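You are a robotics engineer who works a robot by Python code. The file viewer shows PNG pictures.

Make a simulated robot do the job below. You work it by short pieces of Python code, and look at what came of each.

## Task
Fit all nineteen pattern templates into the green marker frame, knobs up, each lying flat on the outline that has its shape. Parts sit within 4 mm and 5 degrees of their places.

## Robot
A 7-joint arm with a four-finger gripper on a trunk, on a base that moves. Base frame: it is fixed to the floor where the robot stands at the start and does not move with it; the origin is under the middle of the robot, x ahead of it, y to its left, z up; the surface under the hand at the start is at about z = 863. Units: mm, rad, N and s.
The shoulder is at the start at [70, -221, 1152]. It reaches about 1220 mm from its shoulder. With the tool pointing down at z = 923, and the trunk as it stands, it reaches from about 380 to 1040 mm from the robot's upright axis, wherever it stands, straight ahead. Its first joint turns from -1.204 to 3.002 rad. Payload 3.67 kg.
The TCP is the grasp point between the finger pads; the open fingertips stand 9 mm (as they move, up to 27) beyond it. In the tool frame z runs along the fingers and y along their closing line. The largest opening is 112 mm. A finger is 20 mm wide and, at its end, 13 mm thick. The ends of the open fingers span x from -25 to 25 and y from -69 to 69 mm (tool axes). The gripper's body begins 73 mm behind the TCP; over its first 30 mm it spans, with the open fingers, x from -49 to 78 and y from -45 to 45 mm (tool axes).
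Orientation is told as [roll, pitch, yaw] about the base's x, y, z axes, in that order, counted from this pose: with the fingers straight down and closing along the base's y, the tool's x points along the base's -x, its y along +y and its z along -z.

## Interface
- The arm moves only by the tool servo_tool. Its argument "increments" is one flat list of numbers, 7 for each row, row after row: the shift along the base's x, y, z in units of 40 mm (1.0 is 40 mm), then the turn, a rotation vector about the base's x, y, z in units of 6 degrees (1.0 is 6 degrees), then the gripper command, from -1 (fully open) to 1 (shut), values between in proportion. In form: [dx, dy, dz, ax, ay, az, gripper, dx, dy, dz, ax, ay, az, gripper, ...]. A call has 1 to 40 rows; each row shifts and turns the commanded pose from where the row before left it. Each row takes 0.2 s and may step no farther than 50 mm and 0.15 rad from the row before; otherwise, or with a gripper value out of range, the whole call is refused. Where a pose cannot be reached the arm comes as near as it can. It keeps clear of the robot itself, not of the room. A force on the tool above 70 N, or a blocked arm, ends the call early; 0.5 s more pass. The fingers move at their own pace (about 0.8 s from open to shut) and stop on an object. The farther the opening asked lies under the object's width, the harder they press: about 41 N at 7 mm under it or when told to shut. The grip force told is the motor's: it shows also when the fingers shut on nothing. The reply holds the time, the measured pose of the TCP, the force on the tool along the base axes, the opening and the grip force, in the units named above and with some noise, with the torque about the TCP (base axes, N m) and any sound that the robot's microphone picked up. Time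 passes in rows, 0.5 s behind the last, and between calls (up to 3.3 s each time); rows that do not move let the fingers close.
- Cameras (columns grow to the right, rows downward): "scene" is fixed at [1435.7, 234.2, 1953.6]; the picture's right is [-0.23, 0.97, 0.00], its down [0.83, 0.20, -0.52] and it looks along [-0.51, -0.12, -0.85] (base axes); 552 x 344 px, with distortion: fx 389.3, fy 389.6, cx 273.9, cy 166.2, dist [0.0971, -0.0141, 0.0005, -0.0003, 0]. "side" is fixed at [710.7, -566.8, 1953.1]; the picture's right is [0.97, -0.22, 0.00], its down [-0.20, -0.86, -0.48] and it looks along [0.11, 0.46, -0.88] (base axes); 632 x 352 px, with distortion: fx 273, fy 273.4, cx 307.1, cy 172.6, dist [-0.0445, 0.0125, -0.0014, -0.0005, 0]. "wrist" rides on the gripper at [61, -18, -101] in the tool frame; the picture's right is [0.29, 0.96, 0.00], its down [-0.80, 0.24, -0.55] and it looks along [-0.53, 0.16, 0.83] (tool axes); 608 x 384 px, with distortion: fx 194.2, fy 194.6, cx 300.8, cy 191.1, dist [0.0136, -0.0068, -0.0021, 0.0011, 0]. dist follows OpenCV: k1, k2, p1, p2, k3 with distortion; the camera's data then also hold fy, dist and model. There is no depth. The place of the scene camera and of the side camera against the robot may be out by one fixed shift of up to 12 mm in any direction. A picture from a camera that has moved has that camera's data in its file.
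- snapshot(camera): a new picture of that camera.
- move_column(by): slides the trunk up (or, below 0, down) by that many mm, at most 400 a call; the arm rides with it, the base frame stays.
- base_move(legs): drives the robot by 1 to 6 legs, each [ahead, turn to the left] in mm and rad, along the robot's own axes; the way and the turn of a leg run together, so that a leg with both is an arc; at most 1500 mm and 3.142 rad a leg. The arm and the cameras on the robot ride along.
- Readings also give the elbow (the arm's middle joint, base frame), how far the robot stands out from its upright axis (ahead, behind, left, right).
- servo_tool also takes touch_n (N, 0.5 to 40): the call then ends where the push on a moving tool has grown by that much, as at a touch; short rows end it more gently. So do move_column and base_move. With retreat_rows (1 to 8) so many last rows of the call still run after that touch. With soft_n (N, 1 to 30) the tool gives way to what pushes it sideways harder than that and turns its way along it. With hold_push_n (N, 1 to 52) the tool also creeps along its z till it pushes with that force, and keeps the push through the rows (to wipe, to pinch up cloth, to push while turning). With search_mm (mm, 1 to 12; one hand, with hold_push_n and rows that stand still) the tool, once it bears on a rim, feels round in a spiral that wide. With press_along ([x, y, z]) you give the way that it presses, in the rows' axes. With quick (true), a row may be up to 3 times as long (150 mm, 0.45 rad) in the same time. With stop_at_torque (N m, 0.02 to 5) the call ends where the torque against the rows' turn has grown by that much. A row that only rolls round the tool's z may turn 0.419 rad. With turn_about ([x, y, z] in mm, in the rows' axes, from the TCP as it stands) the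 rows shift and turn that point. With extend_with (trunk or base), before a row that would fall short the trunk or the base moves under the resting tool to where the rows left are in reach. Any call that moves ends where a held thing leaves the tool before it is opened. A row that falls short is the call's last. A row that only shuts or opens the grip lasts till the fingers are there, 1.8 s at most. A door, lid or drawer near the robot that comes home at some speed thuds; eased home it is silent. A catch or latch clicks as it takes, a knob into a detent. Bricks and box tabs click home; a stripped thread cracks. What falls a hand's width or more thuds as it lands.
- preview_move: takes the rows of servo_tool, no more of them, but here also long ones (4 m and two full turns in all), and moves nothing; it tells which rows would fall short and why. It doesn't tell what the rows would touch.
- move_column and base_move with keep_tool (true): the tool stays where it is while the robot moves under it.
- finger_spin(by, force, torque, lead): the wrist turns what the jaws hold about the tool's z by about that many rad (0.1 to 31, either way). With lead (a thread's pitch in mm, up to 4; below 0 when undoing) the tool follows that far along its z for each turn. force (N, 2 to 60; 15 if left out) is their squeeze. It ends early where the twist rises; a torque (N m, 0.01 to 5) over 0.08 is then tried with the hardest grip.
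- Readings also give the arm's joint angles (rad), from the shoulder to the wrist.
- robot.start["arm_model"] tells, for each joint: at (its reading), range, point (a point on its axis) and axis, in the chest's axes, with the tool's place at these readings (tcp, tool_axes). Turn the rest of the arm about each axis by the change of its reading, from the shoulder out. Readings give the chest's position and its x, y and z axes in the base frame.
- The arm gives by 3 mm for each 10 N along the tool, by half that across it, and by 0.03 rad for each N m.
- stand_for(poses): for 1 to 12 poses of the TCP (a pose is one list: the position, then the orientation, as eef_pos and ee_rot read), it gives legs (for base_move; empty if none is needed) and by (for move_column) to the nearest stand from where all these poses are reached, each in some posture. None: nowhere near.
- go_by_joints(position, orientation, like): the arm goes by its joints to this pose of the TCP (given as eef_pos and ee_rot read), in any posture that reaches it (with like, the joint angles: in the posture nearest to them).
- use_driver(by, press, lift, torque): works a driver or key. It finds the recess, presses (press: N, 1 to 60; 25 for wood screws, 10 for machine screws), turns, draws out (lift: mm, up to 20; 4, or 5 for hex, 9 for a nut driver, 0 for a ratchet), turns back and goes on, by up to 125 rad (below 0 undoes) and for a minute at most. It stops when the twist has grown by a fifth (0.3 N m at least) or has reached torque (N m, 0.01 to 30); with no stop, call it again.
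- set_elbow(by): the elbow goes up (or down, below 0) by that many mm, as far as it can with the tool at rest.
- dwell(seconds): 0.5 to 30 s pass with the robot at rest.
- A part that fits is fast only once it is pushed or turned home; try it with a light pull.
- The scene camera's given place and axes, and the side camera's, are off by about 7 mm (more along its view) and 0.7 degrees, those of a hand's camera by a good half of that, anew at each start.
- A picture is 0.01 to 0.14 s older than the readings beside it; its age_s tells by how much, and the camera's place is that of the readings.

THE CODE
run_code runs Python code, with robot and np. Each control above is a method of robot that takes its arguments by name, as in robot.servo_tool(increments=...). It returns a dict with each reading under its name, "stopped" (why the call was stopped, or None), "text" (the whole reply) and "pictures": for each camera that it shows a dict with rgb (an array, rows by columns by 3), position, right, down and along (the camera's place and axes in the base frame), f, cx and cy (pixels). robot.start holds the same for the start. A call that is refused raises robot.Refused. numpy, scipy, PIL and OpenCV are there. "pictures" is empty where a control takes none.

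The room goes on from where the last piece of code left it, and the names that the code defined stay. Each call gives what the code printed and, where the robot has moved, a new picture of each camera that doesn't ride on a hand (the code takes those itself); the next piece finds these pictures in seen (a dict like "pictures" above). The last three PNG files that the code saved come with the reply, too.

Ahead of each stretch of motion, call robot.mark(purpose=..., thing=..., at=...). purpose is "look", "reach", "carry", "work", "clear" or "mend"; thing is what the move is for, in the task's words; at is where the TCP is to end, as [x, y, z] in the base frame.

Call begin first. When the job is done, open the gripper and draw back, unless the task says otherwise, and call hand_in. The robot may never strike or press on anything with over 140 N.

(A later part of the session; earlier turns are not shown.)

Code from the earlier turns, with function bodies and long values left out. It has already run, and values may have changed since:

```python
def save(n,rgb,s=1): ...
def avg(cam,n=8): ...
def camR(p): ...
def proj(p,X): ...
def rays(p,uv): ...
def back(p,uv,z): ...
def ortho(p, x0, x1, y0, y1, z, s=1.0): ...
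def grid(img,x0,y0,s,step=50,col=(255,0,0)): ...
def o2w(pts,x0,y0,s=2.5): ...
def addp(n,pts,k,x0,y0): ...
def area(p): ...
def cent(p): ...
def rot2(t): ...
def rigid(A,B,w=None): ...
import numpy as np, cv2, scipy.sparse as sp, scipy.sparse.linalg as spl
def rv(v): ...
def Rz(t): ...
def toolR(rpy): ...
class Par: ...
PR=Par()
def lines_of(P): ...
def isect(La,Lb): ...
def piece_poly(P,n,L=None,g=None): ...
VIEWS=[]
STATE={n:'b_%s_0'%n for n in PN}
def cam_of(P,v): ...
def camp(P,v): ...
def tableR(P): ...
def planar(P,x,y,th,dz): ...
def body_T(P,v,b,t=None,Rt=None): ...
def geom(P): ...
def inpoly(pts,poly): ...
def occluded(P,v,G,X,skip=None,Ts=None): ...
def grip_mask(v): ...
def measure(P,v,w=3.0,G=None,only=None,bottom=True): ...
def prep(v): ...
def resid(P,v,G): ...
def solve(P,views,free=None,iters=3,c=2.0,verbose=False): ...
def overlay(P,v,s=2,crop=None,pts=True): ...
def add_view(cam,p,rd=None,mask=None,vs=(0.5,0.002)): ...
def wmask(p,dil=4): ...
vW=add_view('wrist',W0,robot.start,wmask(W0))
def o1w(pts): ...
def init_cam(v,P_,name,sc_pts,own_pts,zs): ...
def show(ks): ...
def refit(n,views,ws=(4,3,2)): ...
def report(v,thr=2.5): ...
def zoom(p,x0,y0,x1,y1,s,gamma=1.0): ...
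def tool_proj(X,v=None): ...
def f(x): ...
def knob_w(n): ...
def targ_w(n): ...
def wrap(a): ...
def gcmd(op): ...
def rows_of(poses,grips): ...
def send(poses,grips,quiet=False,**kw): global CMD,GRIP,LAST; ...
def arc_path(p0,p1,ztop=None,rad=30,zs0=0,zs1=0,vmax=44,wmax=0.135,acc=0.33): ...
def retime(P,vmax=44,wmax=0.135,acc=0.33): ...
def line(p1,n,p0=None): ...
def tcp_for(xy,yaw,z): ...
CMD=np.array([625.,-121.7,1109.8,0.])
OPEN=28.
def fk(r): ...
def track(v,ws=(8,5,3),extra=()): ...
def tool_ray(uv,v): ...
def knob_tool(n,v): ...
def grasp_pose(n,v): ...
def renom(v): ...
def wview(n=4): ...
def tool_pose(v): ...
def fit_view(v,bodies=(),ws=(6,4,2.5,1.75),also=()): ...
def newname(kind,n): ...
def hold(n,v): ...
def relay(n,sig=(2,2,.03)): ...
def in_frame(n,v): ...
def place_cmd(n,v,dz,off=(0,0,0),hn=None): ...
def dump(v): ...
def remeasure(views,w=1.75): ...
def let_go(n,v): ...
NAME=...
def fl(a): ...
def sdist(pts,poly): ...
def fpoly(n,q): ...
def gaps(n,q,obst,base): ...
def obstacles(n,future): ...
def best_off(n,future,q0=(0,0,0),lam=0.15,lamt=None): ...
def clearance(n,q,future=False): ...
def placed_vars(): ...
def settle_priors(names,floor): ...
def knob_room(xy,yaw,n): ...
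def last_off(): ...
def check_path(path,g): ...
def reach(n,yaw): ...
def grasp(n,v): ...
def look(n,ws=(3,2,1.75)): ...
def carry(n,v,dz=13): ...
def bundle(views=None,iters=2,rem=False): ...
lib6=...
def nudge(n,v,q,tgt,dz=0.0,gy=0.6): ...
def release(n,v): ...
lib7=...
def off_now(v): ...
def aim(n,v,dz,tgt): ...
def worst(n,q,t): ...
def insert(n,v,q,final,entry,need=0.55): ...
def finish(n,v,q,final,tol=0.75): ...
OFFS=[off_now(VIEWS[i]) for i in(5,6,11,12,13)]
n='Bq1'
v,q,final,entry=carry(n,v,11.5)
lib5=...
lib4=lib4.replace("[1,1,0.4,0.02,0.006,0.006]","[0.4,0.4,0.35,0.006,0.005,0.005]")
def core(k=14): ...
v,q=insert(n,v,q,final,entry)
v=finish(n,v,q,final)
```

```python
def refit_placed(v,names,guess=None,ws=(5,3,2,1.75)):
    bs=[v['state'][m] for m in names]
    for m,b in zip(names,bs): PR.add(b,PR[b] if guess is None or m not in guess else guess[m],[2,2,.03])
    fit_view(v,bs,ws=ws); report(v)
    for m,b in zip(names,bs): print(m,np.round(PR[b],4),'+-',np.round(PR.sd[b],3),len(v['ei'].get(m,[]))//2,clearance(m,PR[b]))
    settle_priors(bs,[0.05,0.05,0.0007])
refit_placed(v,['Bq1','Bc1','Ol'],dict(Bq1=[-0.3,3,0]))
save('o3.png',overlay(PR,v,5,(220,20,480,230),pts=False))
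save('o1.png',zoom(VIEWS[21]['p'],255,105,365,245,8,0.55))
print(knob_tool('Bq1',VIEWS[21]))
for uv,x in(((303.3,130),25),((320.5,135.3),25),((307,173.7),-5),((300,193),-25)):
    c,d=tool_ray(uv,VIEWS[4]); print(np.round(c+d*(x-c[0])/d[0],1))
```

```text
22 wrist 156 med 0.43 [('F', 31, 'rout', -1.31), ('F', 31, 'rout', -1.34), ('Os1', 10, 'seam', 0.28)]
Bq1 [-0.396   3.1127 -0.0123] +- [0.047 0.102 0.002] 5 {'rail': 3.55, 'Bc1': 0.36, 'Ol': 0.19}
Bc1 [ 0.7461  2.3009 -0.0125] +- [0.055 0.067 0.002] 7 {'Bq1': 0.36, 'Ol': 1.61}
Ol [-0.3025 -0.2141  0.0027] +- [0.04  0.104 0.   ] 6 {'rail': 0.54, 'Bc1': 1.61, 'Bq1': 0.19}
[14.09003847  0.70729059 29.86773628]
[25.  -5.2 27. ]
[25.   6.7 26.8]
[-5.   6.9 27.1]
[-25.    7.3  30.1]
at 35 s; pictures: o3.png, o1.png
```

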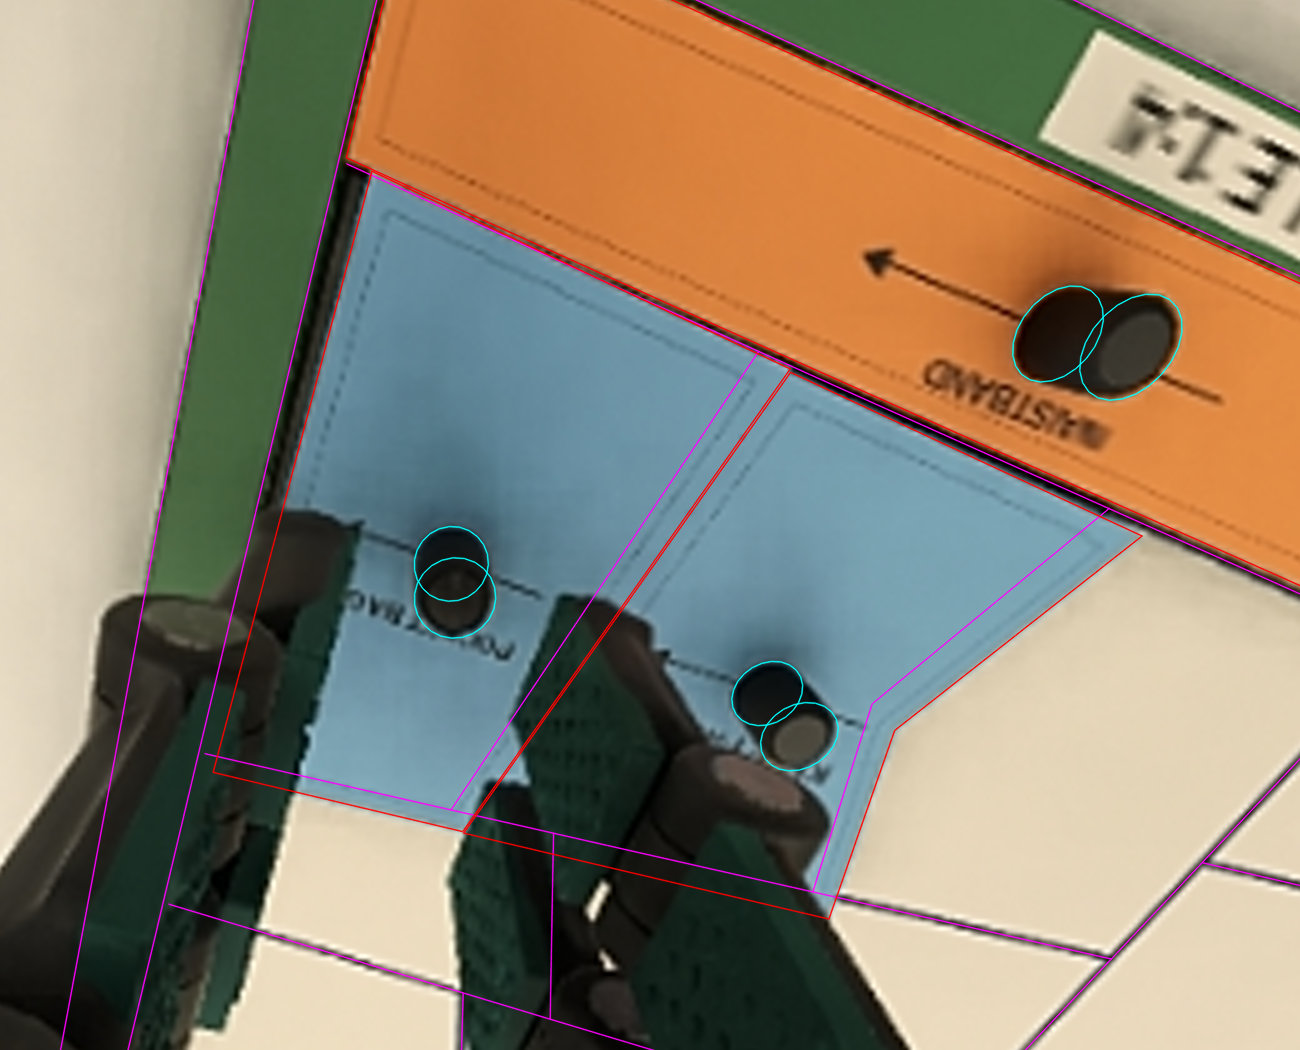

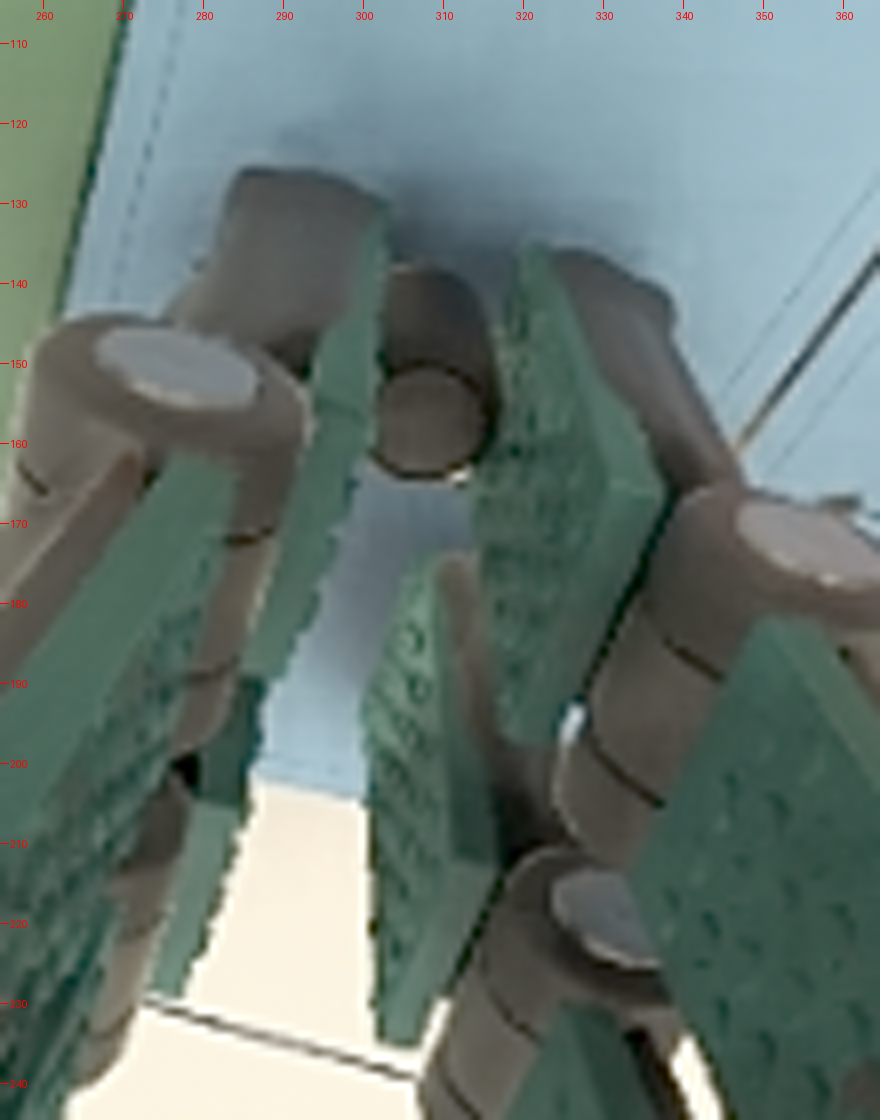

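```python
GZ=33.3
lib6=lib6.replace("path=[CMD.copy()]+list(line(up,3));","p0=CMD+np.array([0,0,max(0,off_now(v)[2]-0.3),0]); path=[p0]+list(line(up,3,p0));")
lib6=lib6.replace("fit_view(v,[pn]+[STATE[m] for m in old],ws=(3,2,1.75))","PR.sig[PR.ix[pn]]=[1.5,1.5,.02]; fit_view(v,[pn]+[STATE[m] for m in old],ws=(5,3,2,1.75))").replace("relay(m,(0.25,0.25,0.004))","relay(m,(0.5,0.5,0.007))")
exec(lib6)
lib5=lib5.replace("def carry(n,v,dz=13):\n    final=best_off(n,True); entry=best_off(n,False,final,lam=0.3,lamt=1.0)","def carry(n,v,dz=11.5,final=None,entry=None):\n    final=best_off(n,True) if final is None else np.array(final,float); entry=best_off(n,False,final,lam=0.3,lamt=1.0) if entry is None else np.array(entry,float)")
exec(lib5)
n='Bv1'
v=reach(n,np.radians(38)); v=grasp(n,v); v,q,final,entry=carry(n,v,11.5,final=(0.1,-1.3,0),entry=(1.2,4.5,0))
```

```text
room pick (71.7, 'Bv2')
t 38.3 cmd [ 894.7 -384.8  936.7] 0.6632 pos [894.0, -385.6, 938.2] [-0.004, 0.002, 0.658] F [0.9, -0.1, 0.5] op 27.3 0.1 
view 23 tool [ 893.9  -385.59  937.54] 0.6579 [-0.0031  0.0011] tool-cmd [-0.77 -0.76  0.87] -0.0054 n 144
23 wrist 144 med 0.75 [('F', 16, 'line', 0.5), ('Os2', 1, 'top', -0.49), ('Bc2', 5, 'bot', -0.49), ('Bv1', 14, 'seam', 0.31), ('Bv2', 11, 'seam', 0.43), ('Bv2', 11, 'seam', 0.33), ('Os3', 3, 'top', 0.53), ('Os3', 3, 'top', 0.59), ('Bq2', 7, 'bot', -0.49), ('Y2', 8, 'bot', -0.84)]
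med 0.75 own edges 10 rms px 0.2 max 0.62 moved [ 0.132  0.071 -0.   ] knob [14.9  1.3 71.3]
t 40.0 cmd [ 894.6 -384.7  898.7] 0.6632 pos [894.1, -385.7, 898.8] [-0.002, 0.002, 0.669] F [0.4, -0.3, -0.6] op 13.1 41.4 
view 24 tool [ 894.05 -385.15  899.36] 0.6669 [-0.0024  0.0009] tool-cmd [-0.54 -0.44  0.65] 0.0037 n 94
24 wrist 94 med 0.83 [('F', 10, 'line', 0.27), ('F', 36, 'routb', 0.48), ('F', 36, 'routb', 0.49)]
shift in grasp [ 0.115 -0.179  0.   ] knob [15.4  0.8 33.1]
final [ 0.1 -1.3  0. ] {'Bc1': -2.66, 'Os3': 2.35, 'Ol': 1.58, 'Om3': 1.03, 'Y2': 2.35, 'Y4': 2.35} entry [1.2 4.5 0. ] {'Bc1': 2.53, 'Ol': 2.47} room (16.6, 'Bc1')
t 44.6 cmd [651.2  31.6 916.2] -0.9148 pos [650.6, 31.1, 917.4] [-0.002, -0.002, -0.911] F [0.3, -0.5, 0.0] op 12.8 40.4 
view 25 tool [650.25  31.72 917.52] -0.9114 [-0.0028 -0.001 ] tool-cmd [-0.99  0.13  1.27] 0.0033 n 96
25 wrist 96 med 0.79 [('Bc1', 12, 'seam', -0.3), ('Bc1', 12, 'seam', -0.27), ('Bc1', 14, 'seam', 0.29), ('Bq1', 9, 'seam', -0.28), ('Bq1', 11, 'seam', 0.4), ('Bq1', 11, 'seam', 0.32), ('Bv1', 2, 'top', -1.32), ('Bv1', 4, 'top', -1.57), ('Bv1', 13, 'seam', 1.2), ('Bv1', 14, 'seam', -0.81)]
  med 0.79 own 5 hand [15.498  -1.0518 33.1406  0.7291  0.002   0.001 ] 
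  in frame [ 2.2222  4.6198  0.0042 12.1331 -0.0004 -0.0007] clear {'Bc1': 2.91, 'Ol': 3.52}
at 45 s; pictures: scene, side, o1.png, o2.png
```

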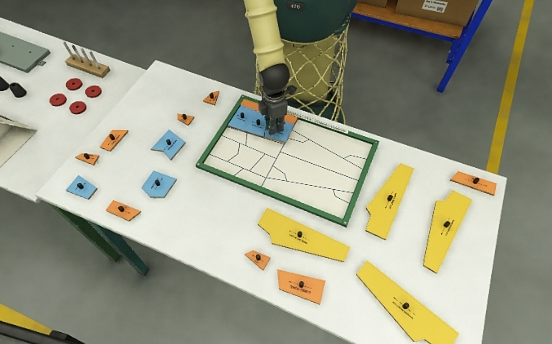

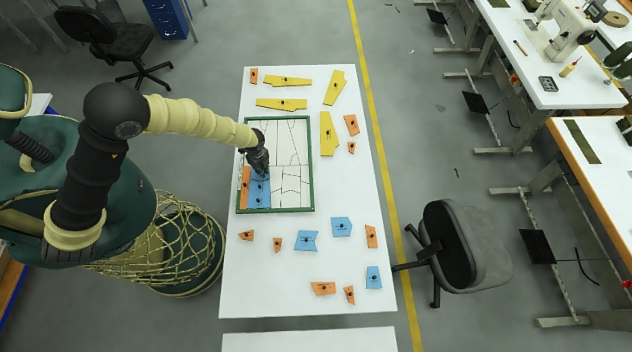

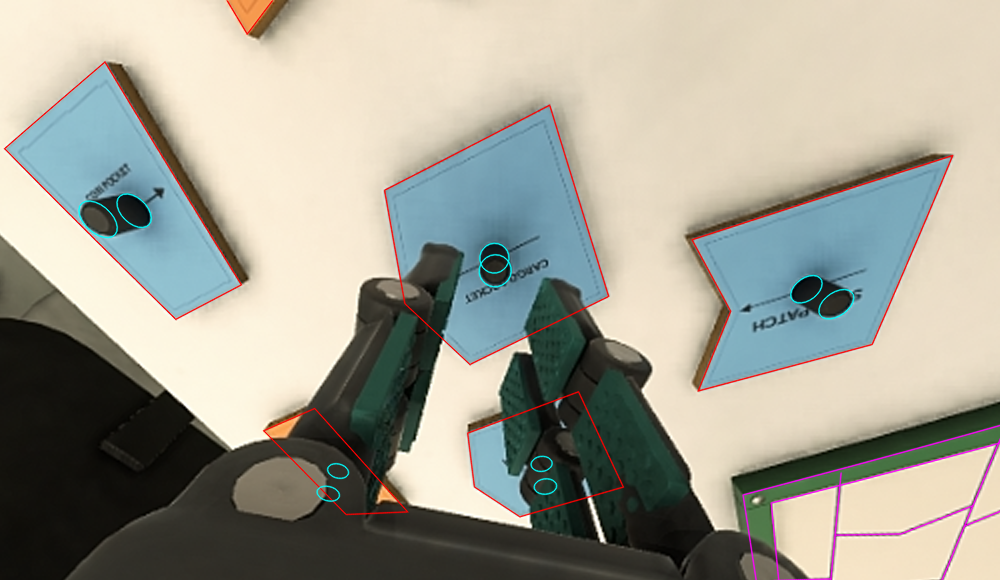

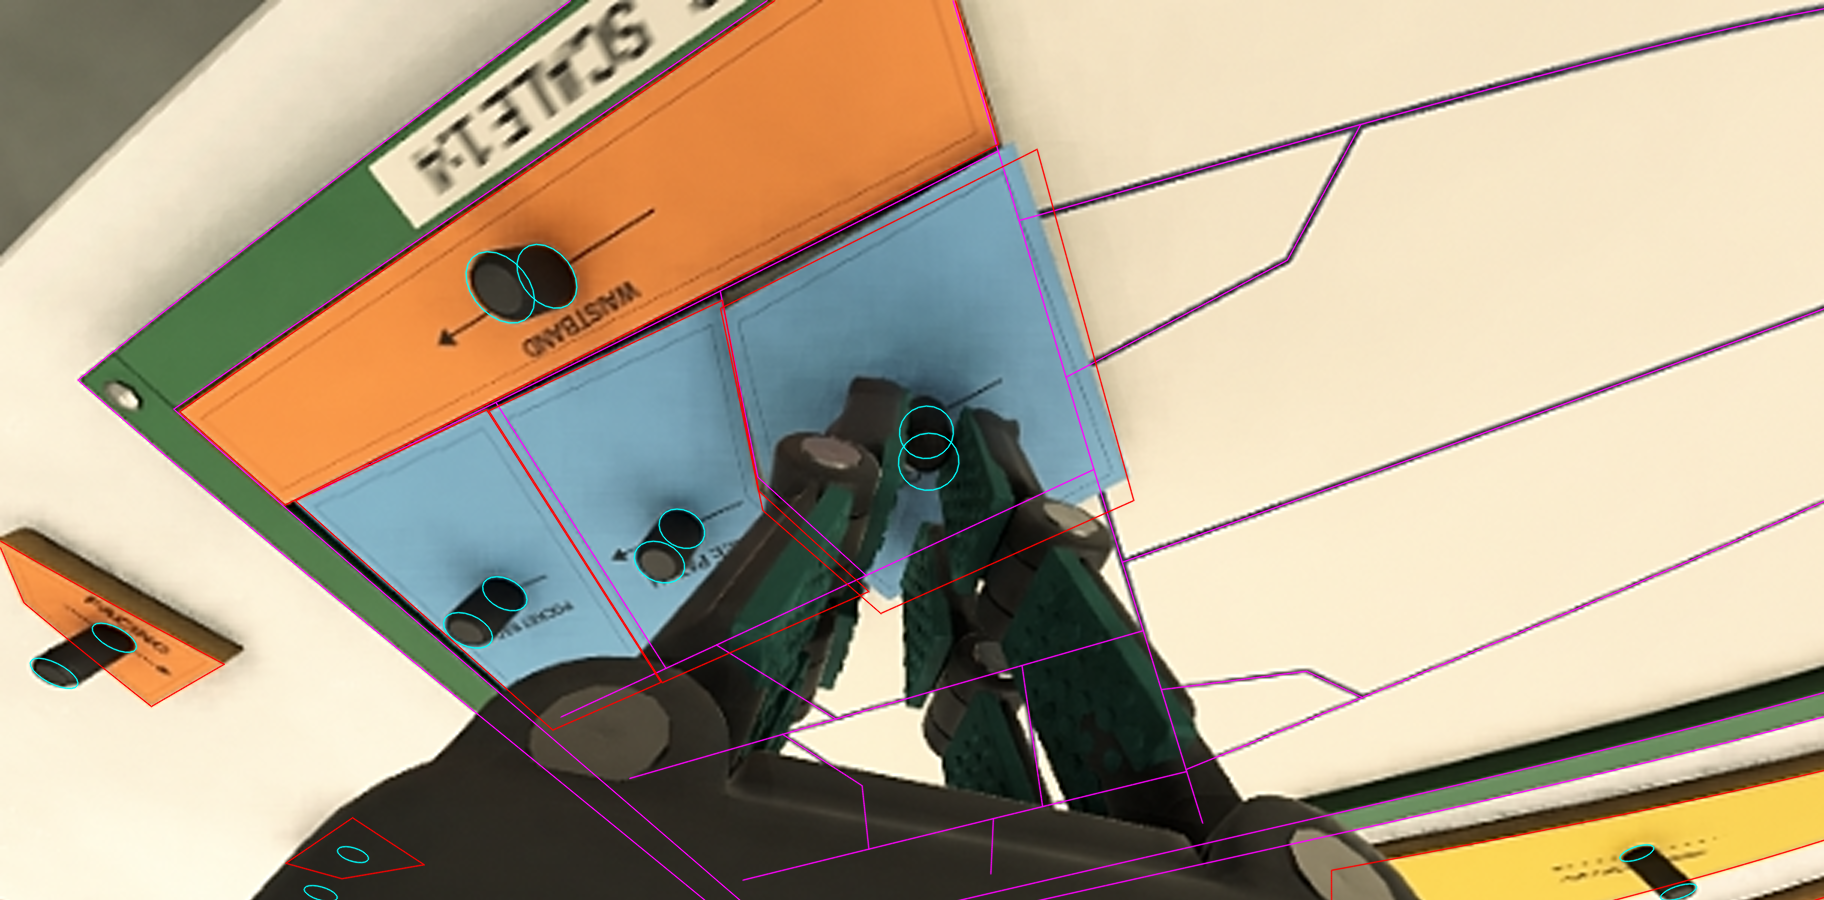

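```python
def rehold(n,v,guess=None,ws=(9,6,4,2.5,1.75)):
    h0=PR[v['state'][n]].copy(); nm=newname('h',n); PR.add(nm,h0 if guess is None else guess,[3,2,3,0.08,0.06,0.06]); STATE[n]=nm; v['state'][n]=nm
    m=fit_view(v,[nm],ws=ws); report(v); print('own',len(v['ei'].get(n,[]))//2,np.round(PR[nm],4),'+-',np.round(PR.sd[nm],3),'\nwas',np.round(h0,4),'knob',np.round(knob_tool(n,v),1))
    q=in_frame(n,v); print(np.round(q,4),clearance(n,q)); return q
q=rehold(n,v,PR[STATE[n]]+[2,-1,1,0,0,0])
save('o2.png',overlay(PR,v,6,(220,30,400,220),pts=True))
save('o1.png',np.hstack([zoom(VIEWS[24]['p'],230,40,390,220,5,0.6),zoom(v['p'],230,40,390,220,5,0.6)]))
```

```text
25 wrist 102 med 0.64 [('Bc1', 2, 'top', -0.55), ('Bc1', 2, 'top', -0.54), ('Bc1', 12, 'seam', -0.28), ('Bc1', 12, 'seam', -0.28), ('Bc1', 14, 'seam', 0.29), ('Bq1', 9, 'seam', -0.29), ('Bq1', 11, 'seam', 0.39), ('Bq1', 11, 'seam', 0.32)]
own 7 [15.6678 -1.8635 39.4679  0.7829 -0.0036  0.0117] +- [0.055 0.078 0.134 0.002 0.006 0.018] 
was [15.498  -1.0518 33.1406  0.7291  0.002   0.001 ] knob [15.4  0.8 39.5]
[ 1.55    4.1087  0.058   5.8048 -0.012   0.0028] {'Bc1': 0.76, 'Ol': 0.84}
at 45 s; pictures: o2.png, o1.png
```

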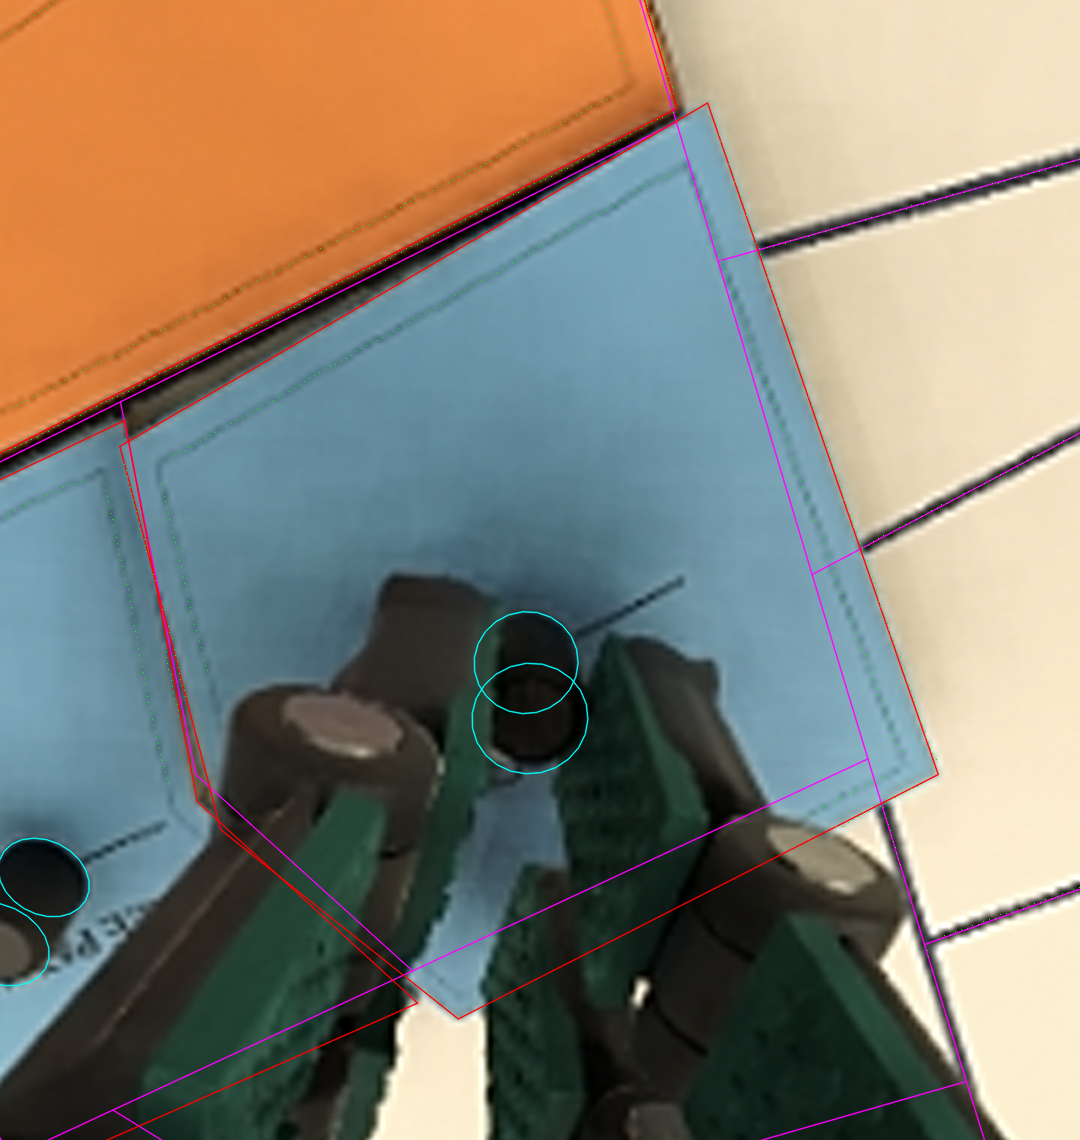

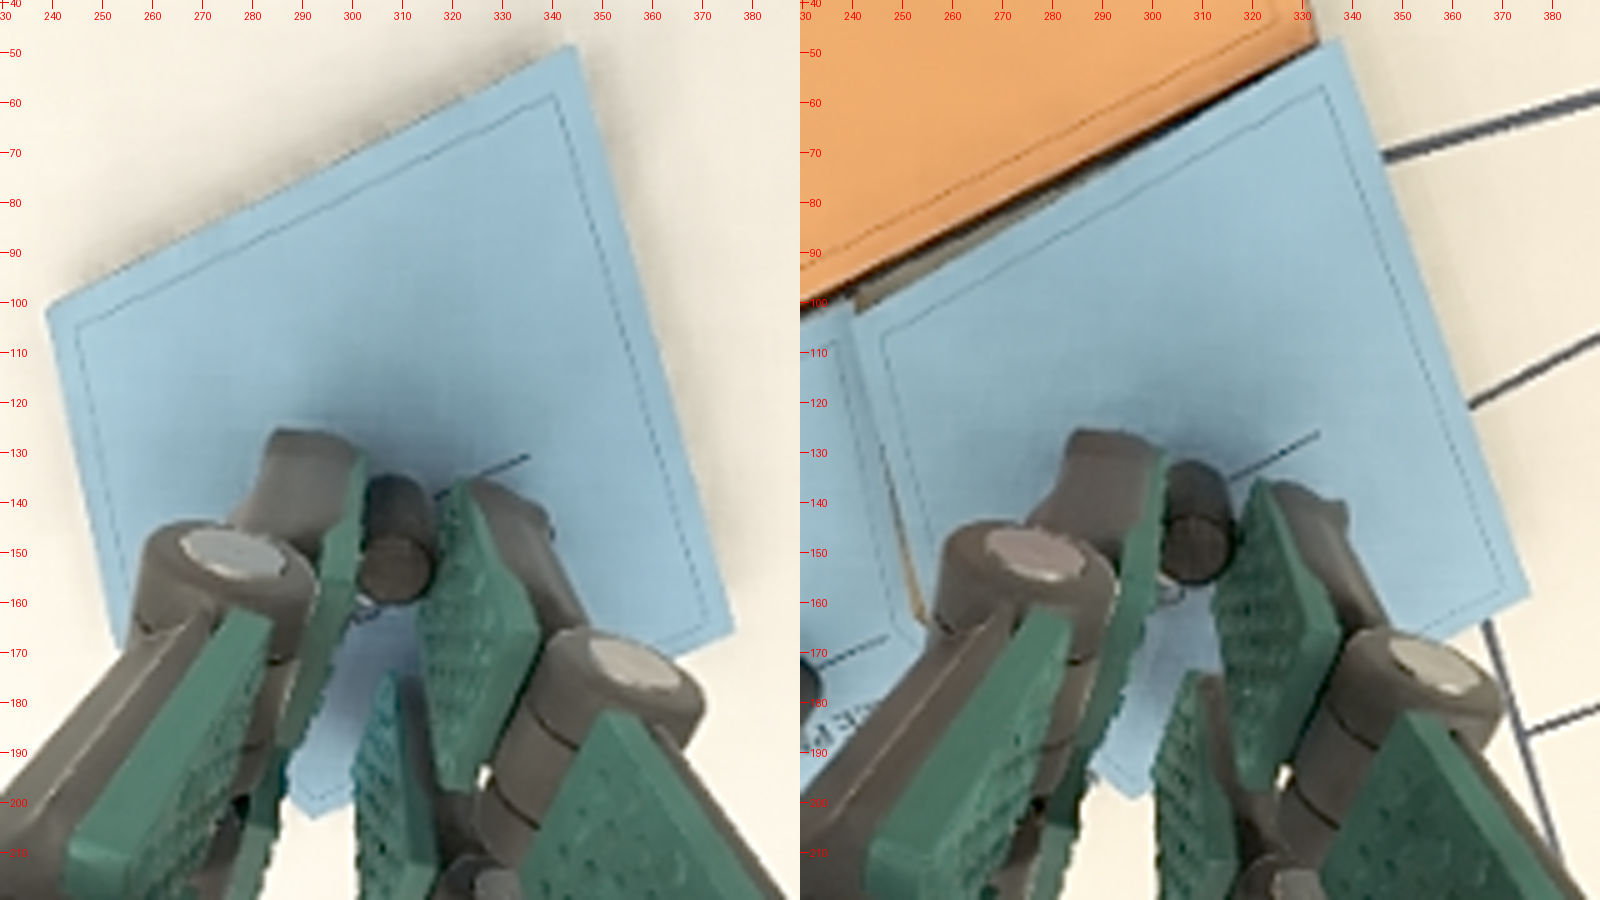

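```python
h=STATE[n]; i=PR.ix[h]; PR.mu[i]=PR.x[i]; PR.sig[i]=[1,1,2,.03,.02,.02]
goal=place_cmd(n,v,0.0,(0.7,3.6,0)); print(goal-CMD)
r=send(list(line(goal,3))+[goal],[1.0]*4,touch_n=6)
v=wview(); q=rehold(n,v,ws=(4,2.5,1.75)); dump(v)
```

```text
[-1.59468928 -0.96847146 -5.80488058 -0.05804617]
t 46.3 cmd [649.6  30.6 910.4] -0.9728 pos [649.0, 30.2, 911.8] [-0.002, 0.0, -0.974] F [0.3, -0.3, 2.0] op 12.8 40.3 
26 wrist 116 med 0.66 [('Bc1', 12, 'seam', -0.3), ('Bc1', 12, 'seam', -0.3), ('Bc1', 14, 'seam', 0.3), ('Bc1', 14, 'seam', 0.26), ('Bq1', 9, 'seam', -0.29), ('Bq1', 11, 'seam', 0.38), ('Bq1', 11, 'seam', 0.32), ('Y1', 11, 'bot', 0.76), ('Y1', 11, 'bot', -1.23), ('Y1', 17, 'seam', 0.56), ('Y1', 17, 'seam', -0.91)]
own 7 [15.7069 -1.8367 39.3925  0.7826 -0.0045  0.0082] +- [0.055 0.076 0.126 0.002 0.006 0.017] 
was [15.6678 -1.8635 39.4679  0.7829 -0.0036  0.0117] knob [15.4  0.8 39.4]
[ 0.3117  3.5674 -0.0041  0.4993 -0.0109  0.0015] {'Bc1': 1.44, 'Ol': 1.5}
view 26 tool [648.24  30.63 912.11] -0.9732 [-0.0021  0.0007] tool-cmd [-1.4   0.01  1.66] -0.0004 n 116
at 46 s; pictures: scene, side
```

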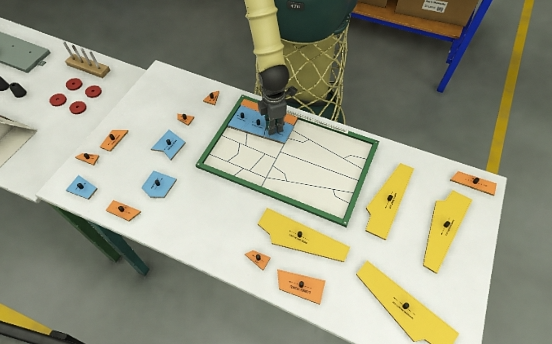

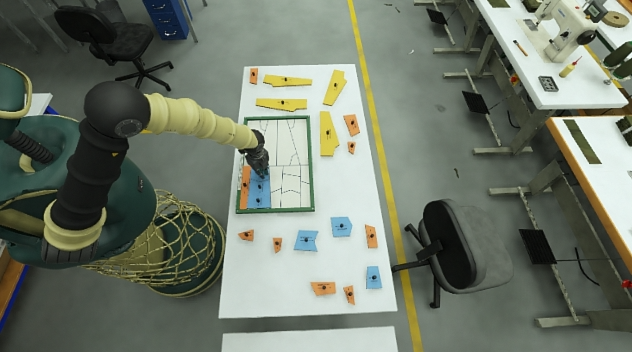

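```python
h=STATE[n]; i=PR.ix[h]; PR.mu[i]=PR.x[i]; PR.sig[i]=[.7,.7,1,.02,.015,.015]
goal=place_cmd(n,v,0.0,(0.0,-1.3,0)); goal[2]=CMD[2]+0.4; goal[3]=CMD[3]+0.002; print(goal-CMD)
r=send(list(line(goal,4))+[goal],[1.0]*5,touch_n=6)
for m,gs in(('Bc1',[0.3,-0.2,0]),('Bq1',[0,0.8,0])):
    b=relay(m); PR.add(b,gs,[1.5,1.5,.02])
v=wview(); fit_view(v,[STATE[n],STATE['Bc1'],STATE['Bq1']],ws=(4,2.5,1.75)); report(v); dump(v); q=in_frame(n,v)
print(np.round(q,4),PR[STATE['Bc1']],PR[STATE['Bq1']]); settle_priors([STATE['Bc1'],STATE['Bq1']],[0.05,0.05,0.0007])
save('o2.png',overlay(PR,v,3,(0,0,608,300),pts=False))
```

```text
[-1.16050969 -4.68250241  0.4         0.002     ]
t 47.7 cmd [648.5  25.9 910.8] -0.9708 pos [647.3, 24.2, 912.3] [-0.002, -0.001, -0.974] F [0.1, 0.6, 0.2] op 12.8 40.9 
27 wrist 112 med 0.48 []
view 27 tool [646.93  25.28 912.24] -0.9725 [-0.0023  0.0015] tool-cmd [-1.55 -0.66  1.39] -0.0017 n 112
[-0.0141 -1.9079 -0.0033  0.6745 -0.0125  0.0024] [-0.01667258 -1.40152878 -0.00367625] [-0.8495971  -0.55253486 -0.00260118]
at 48 s; pictures: scene, side, o2.png
```

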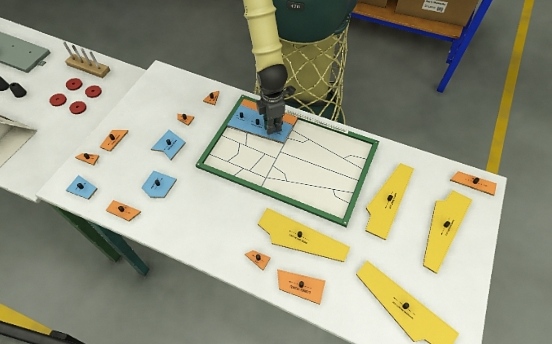

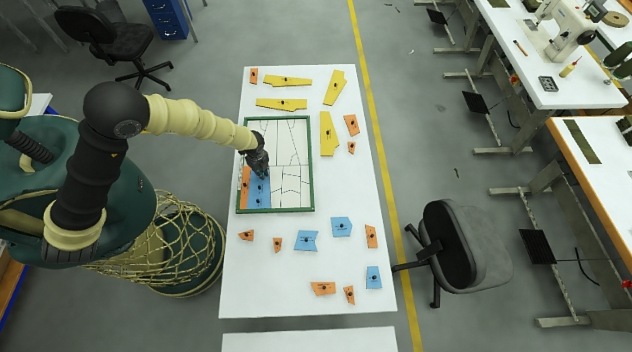

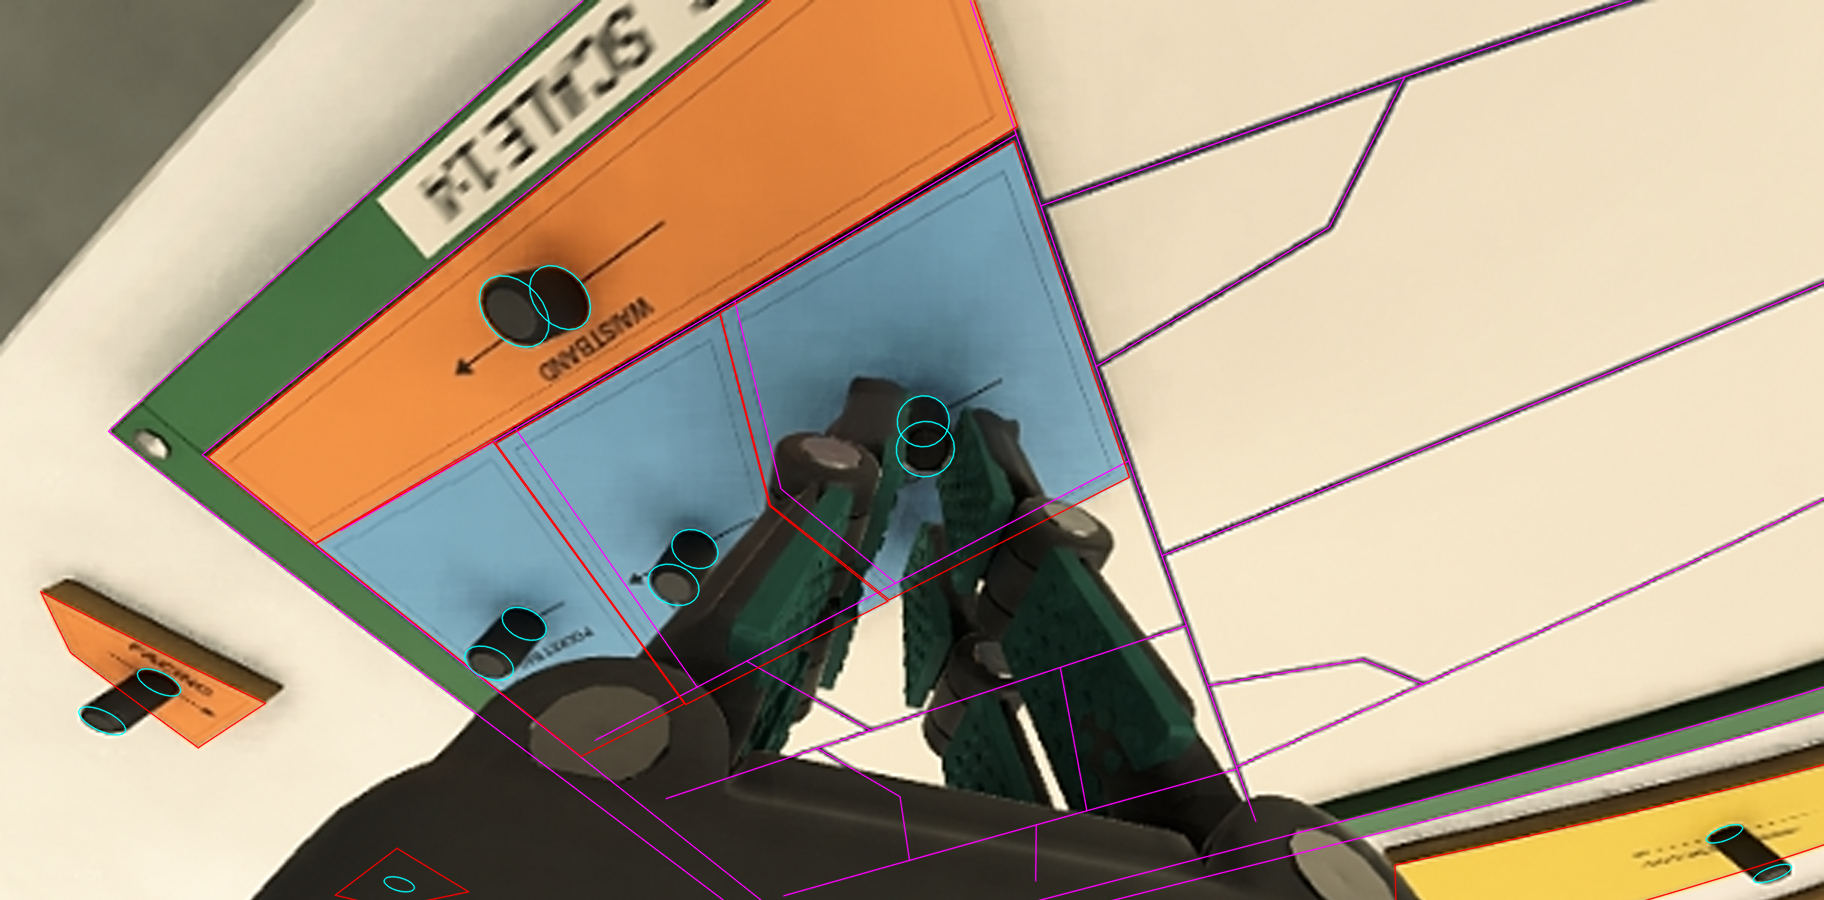

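```python
lib6=lib6.replace("max(0,off_now(v)[2]-0.3)","max(0,off_now(v)[2]-0.3)*(PR[v['state'][n]][2]<35)"); exec(lib6)
v=release(n,v); v['key']=True
bundle(core(),iters=2)
for m in('Ol','Bq1','Bc1','Bv1'): print(m,np.round(PR[STATE[m]],3),clearance(m,PR[STATE[m]]))
def fortho(v,u0,u1,v0,v1,dz=0,s=8):
    Rf,Tf=body_T(PR,v,'F'); us=np.arange(u0,u1,1/s); vs=np.arange(v0,v1,1/s); U,Vv=np.meshgrid(us,vs,indexing='ij')
    X=np.stack([U,Vv,np.full_like(U,PR['zs']+PR['zq']+PR['th']+dz)],-1)@Rf.T+Tf; p=camp(PR,v); uv=proj(p,X).astype(np.float32)
    return np.clip(cv2.remap(v['p']['rgb'].astype(np.float32),uv[...,0],uv[...,1],cv2.INTER_CUBIC),0,255).astype(np.uint8)
save('o1.png',fortho(v,-170,-20,-260,0,s=6))
```

```text
t 49.2 cmd [648.5  25.9 948.8] -0.9708 pos [647.0, 25.4, 948.8] [-0.002, -0.001, -0.973] F [-0.3, 0.0, 0.1] op 27.5 0.1 
view 28 tool [646.53  25.43 950.1 ] -0.9722 [-0.0016  0.0008] tool-cmd [-1.95 -0.51  1.26] -0.0014 n 132
28 wrist 132 med 0.42 [('Bv1', 2, 'top', 0.67), ('Bv1', 14, 'seam', 0.47)]
placed Bv1 [-0.0141 -1.9079 -0.0033] -> [-0.033  -2.0678 -0.0065] {'Bc1': 0.22, 'Ol': 1.19} | neighbours moved {'Bc1': [0.072, -0.011, 0.004], 'Ol': [0.083, -0.201, -0.0]}
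bundle 20 0.429 5 s {'z0': 857.91, 'zq': 0.52, 'zs': 5.46, 'th': 8.19, 'hr': 13.88, 'wr': 15.39, 'hu': 150.66, 'hv': 240.66, 'g': 0.51, 'eb': 0.62, 'sl': 3.51} [-1.2843  1.0776 -0.2932  0.008   0.0058  0.0021] [722.3204  96.5458  -0.187 ]
Ol [-0.269 -0.387  0.003] {'rail': 0.58, 'Bc1': 1.26, 'Bq1': 0.1, 'Bv1': 1.19}
Bq1 [-0.823 -0.492 -0.003] {'rail': 0.49, 'Bc1': 0.23, 'Ol': 0.1}
Bc1 [ 0.037 -1.319  0.   ] {'Bq1': 0.23, 'Bv1': 0.17, 'Ol': 1.26}
Bv1 [-0.081 -2.018 -0.006] {'Bc1': 0.17, 'Ol': 1.19}
at 49 s; pictures: scene, side, o3.png, o1.png
```

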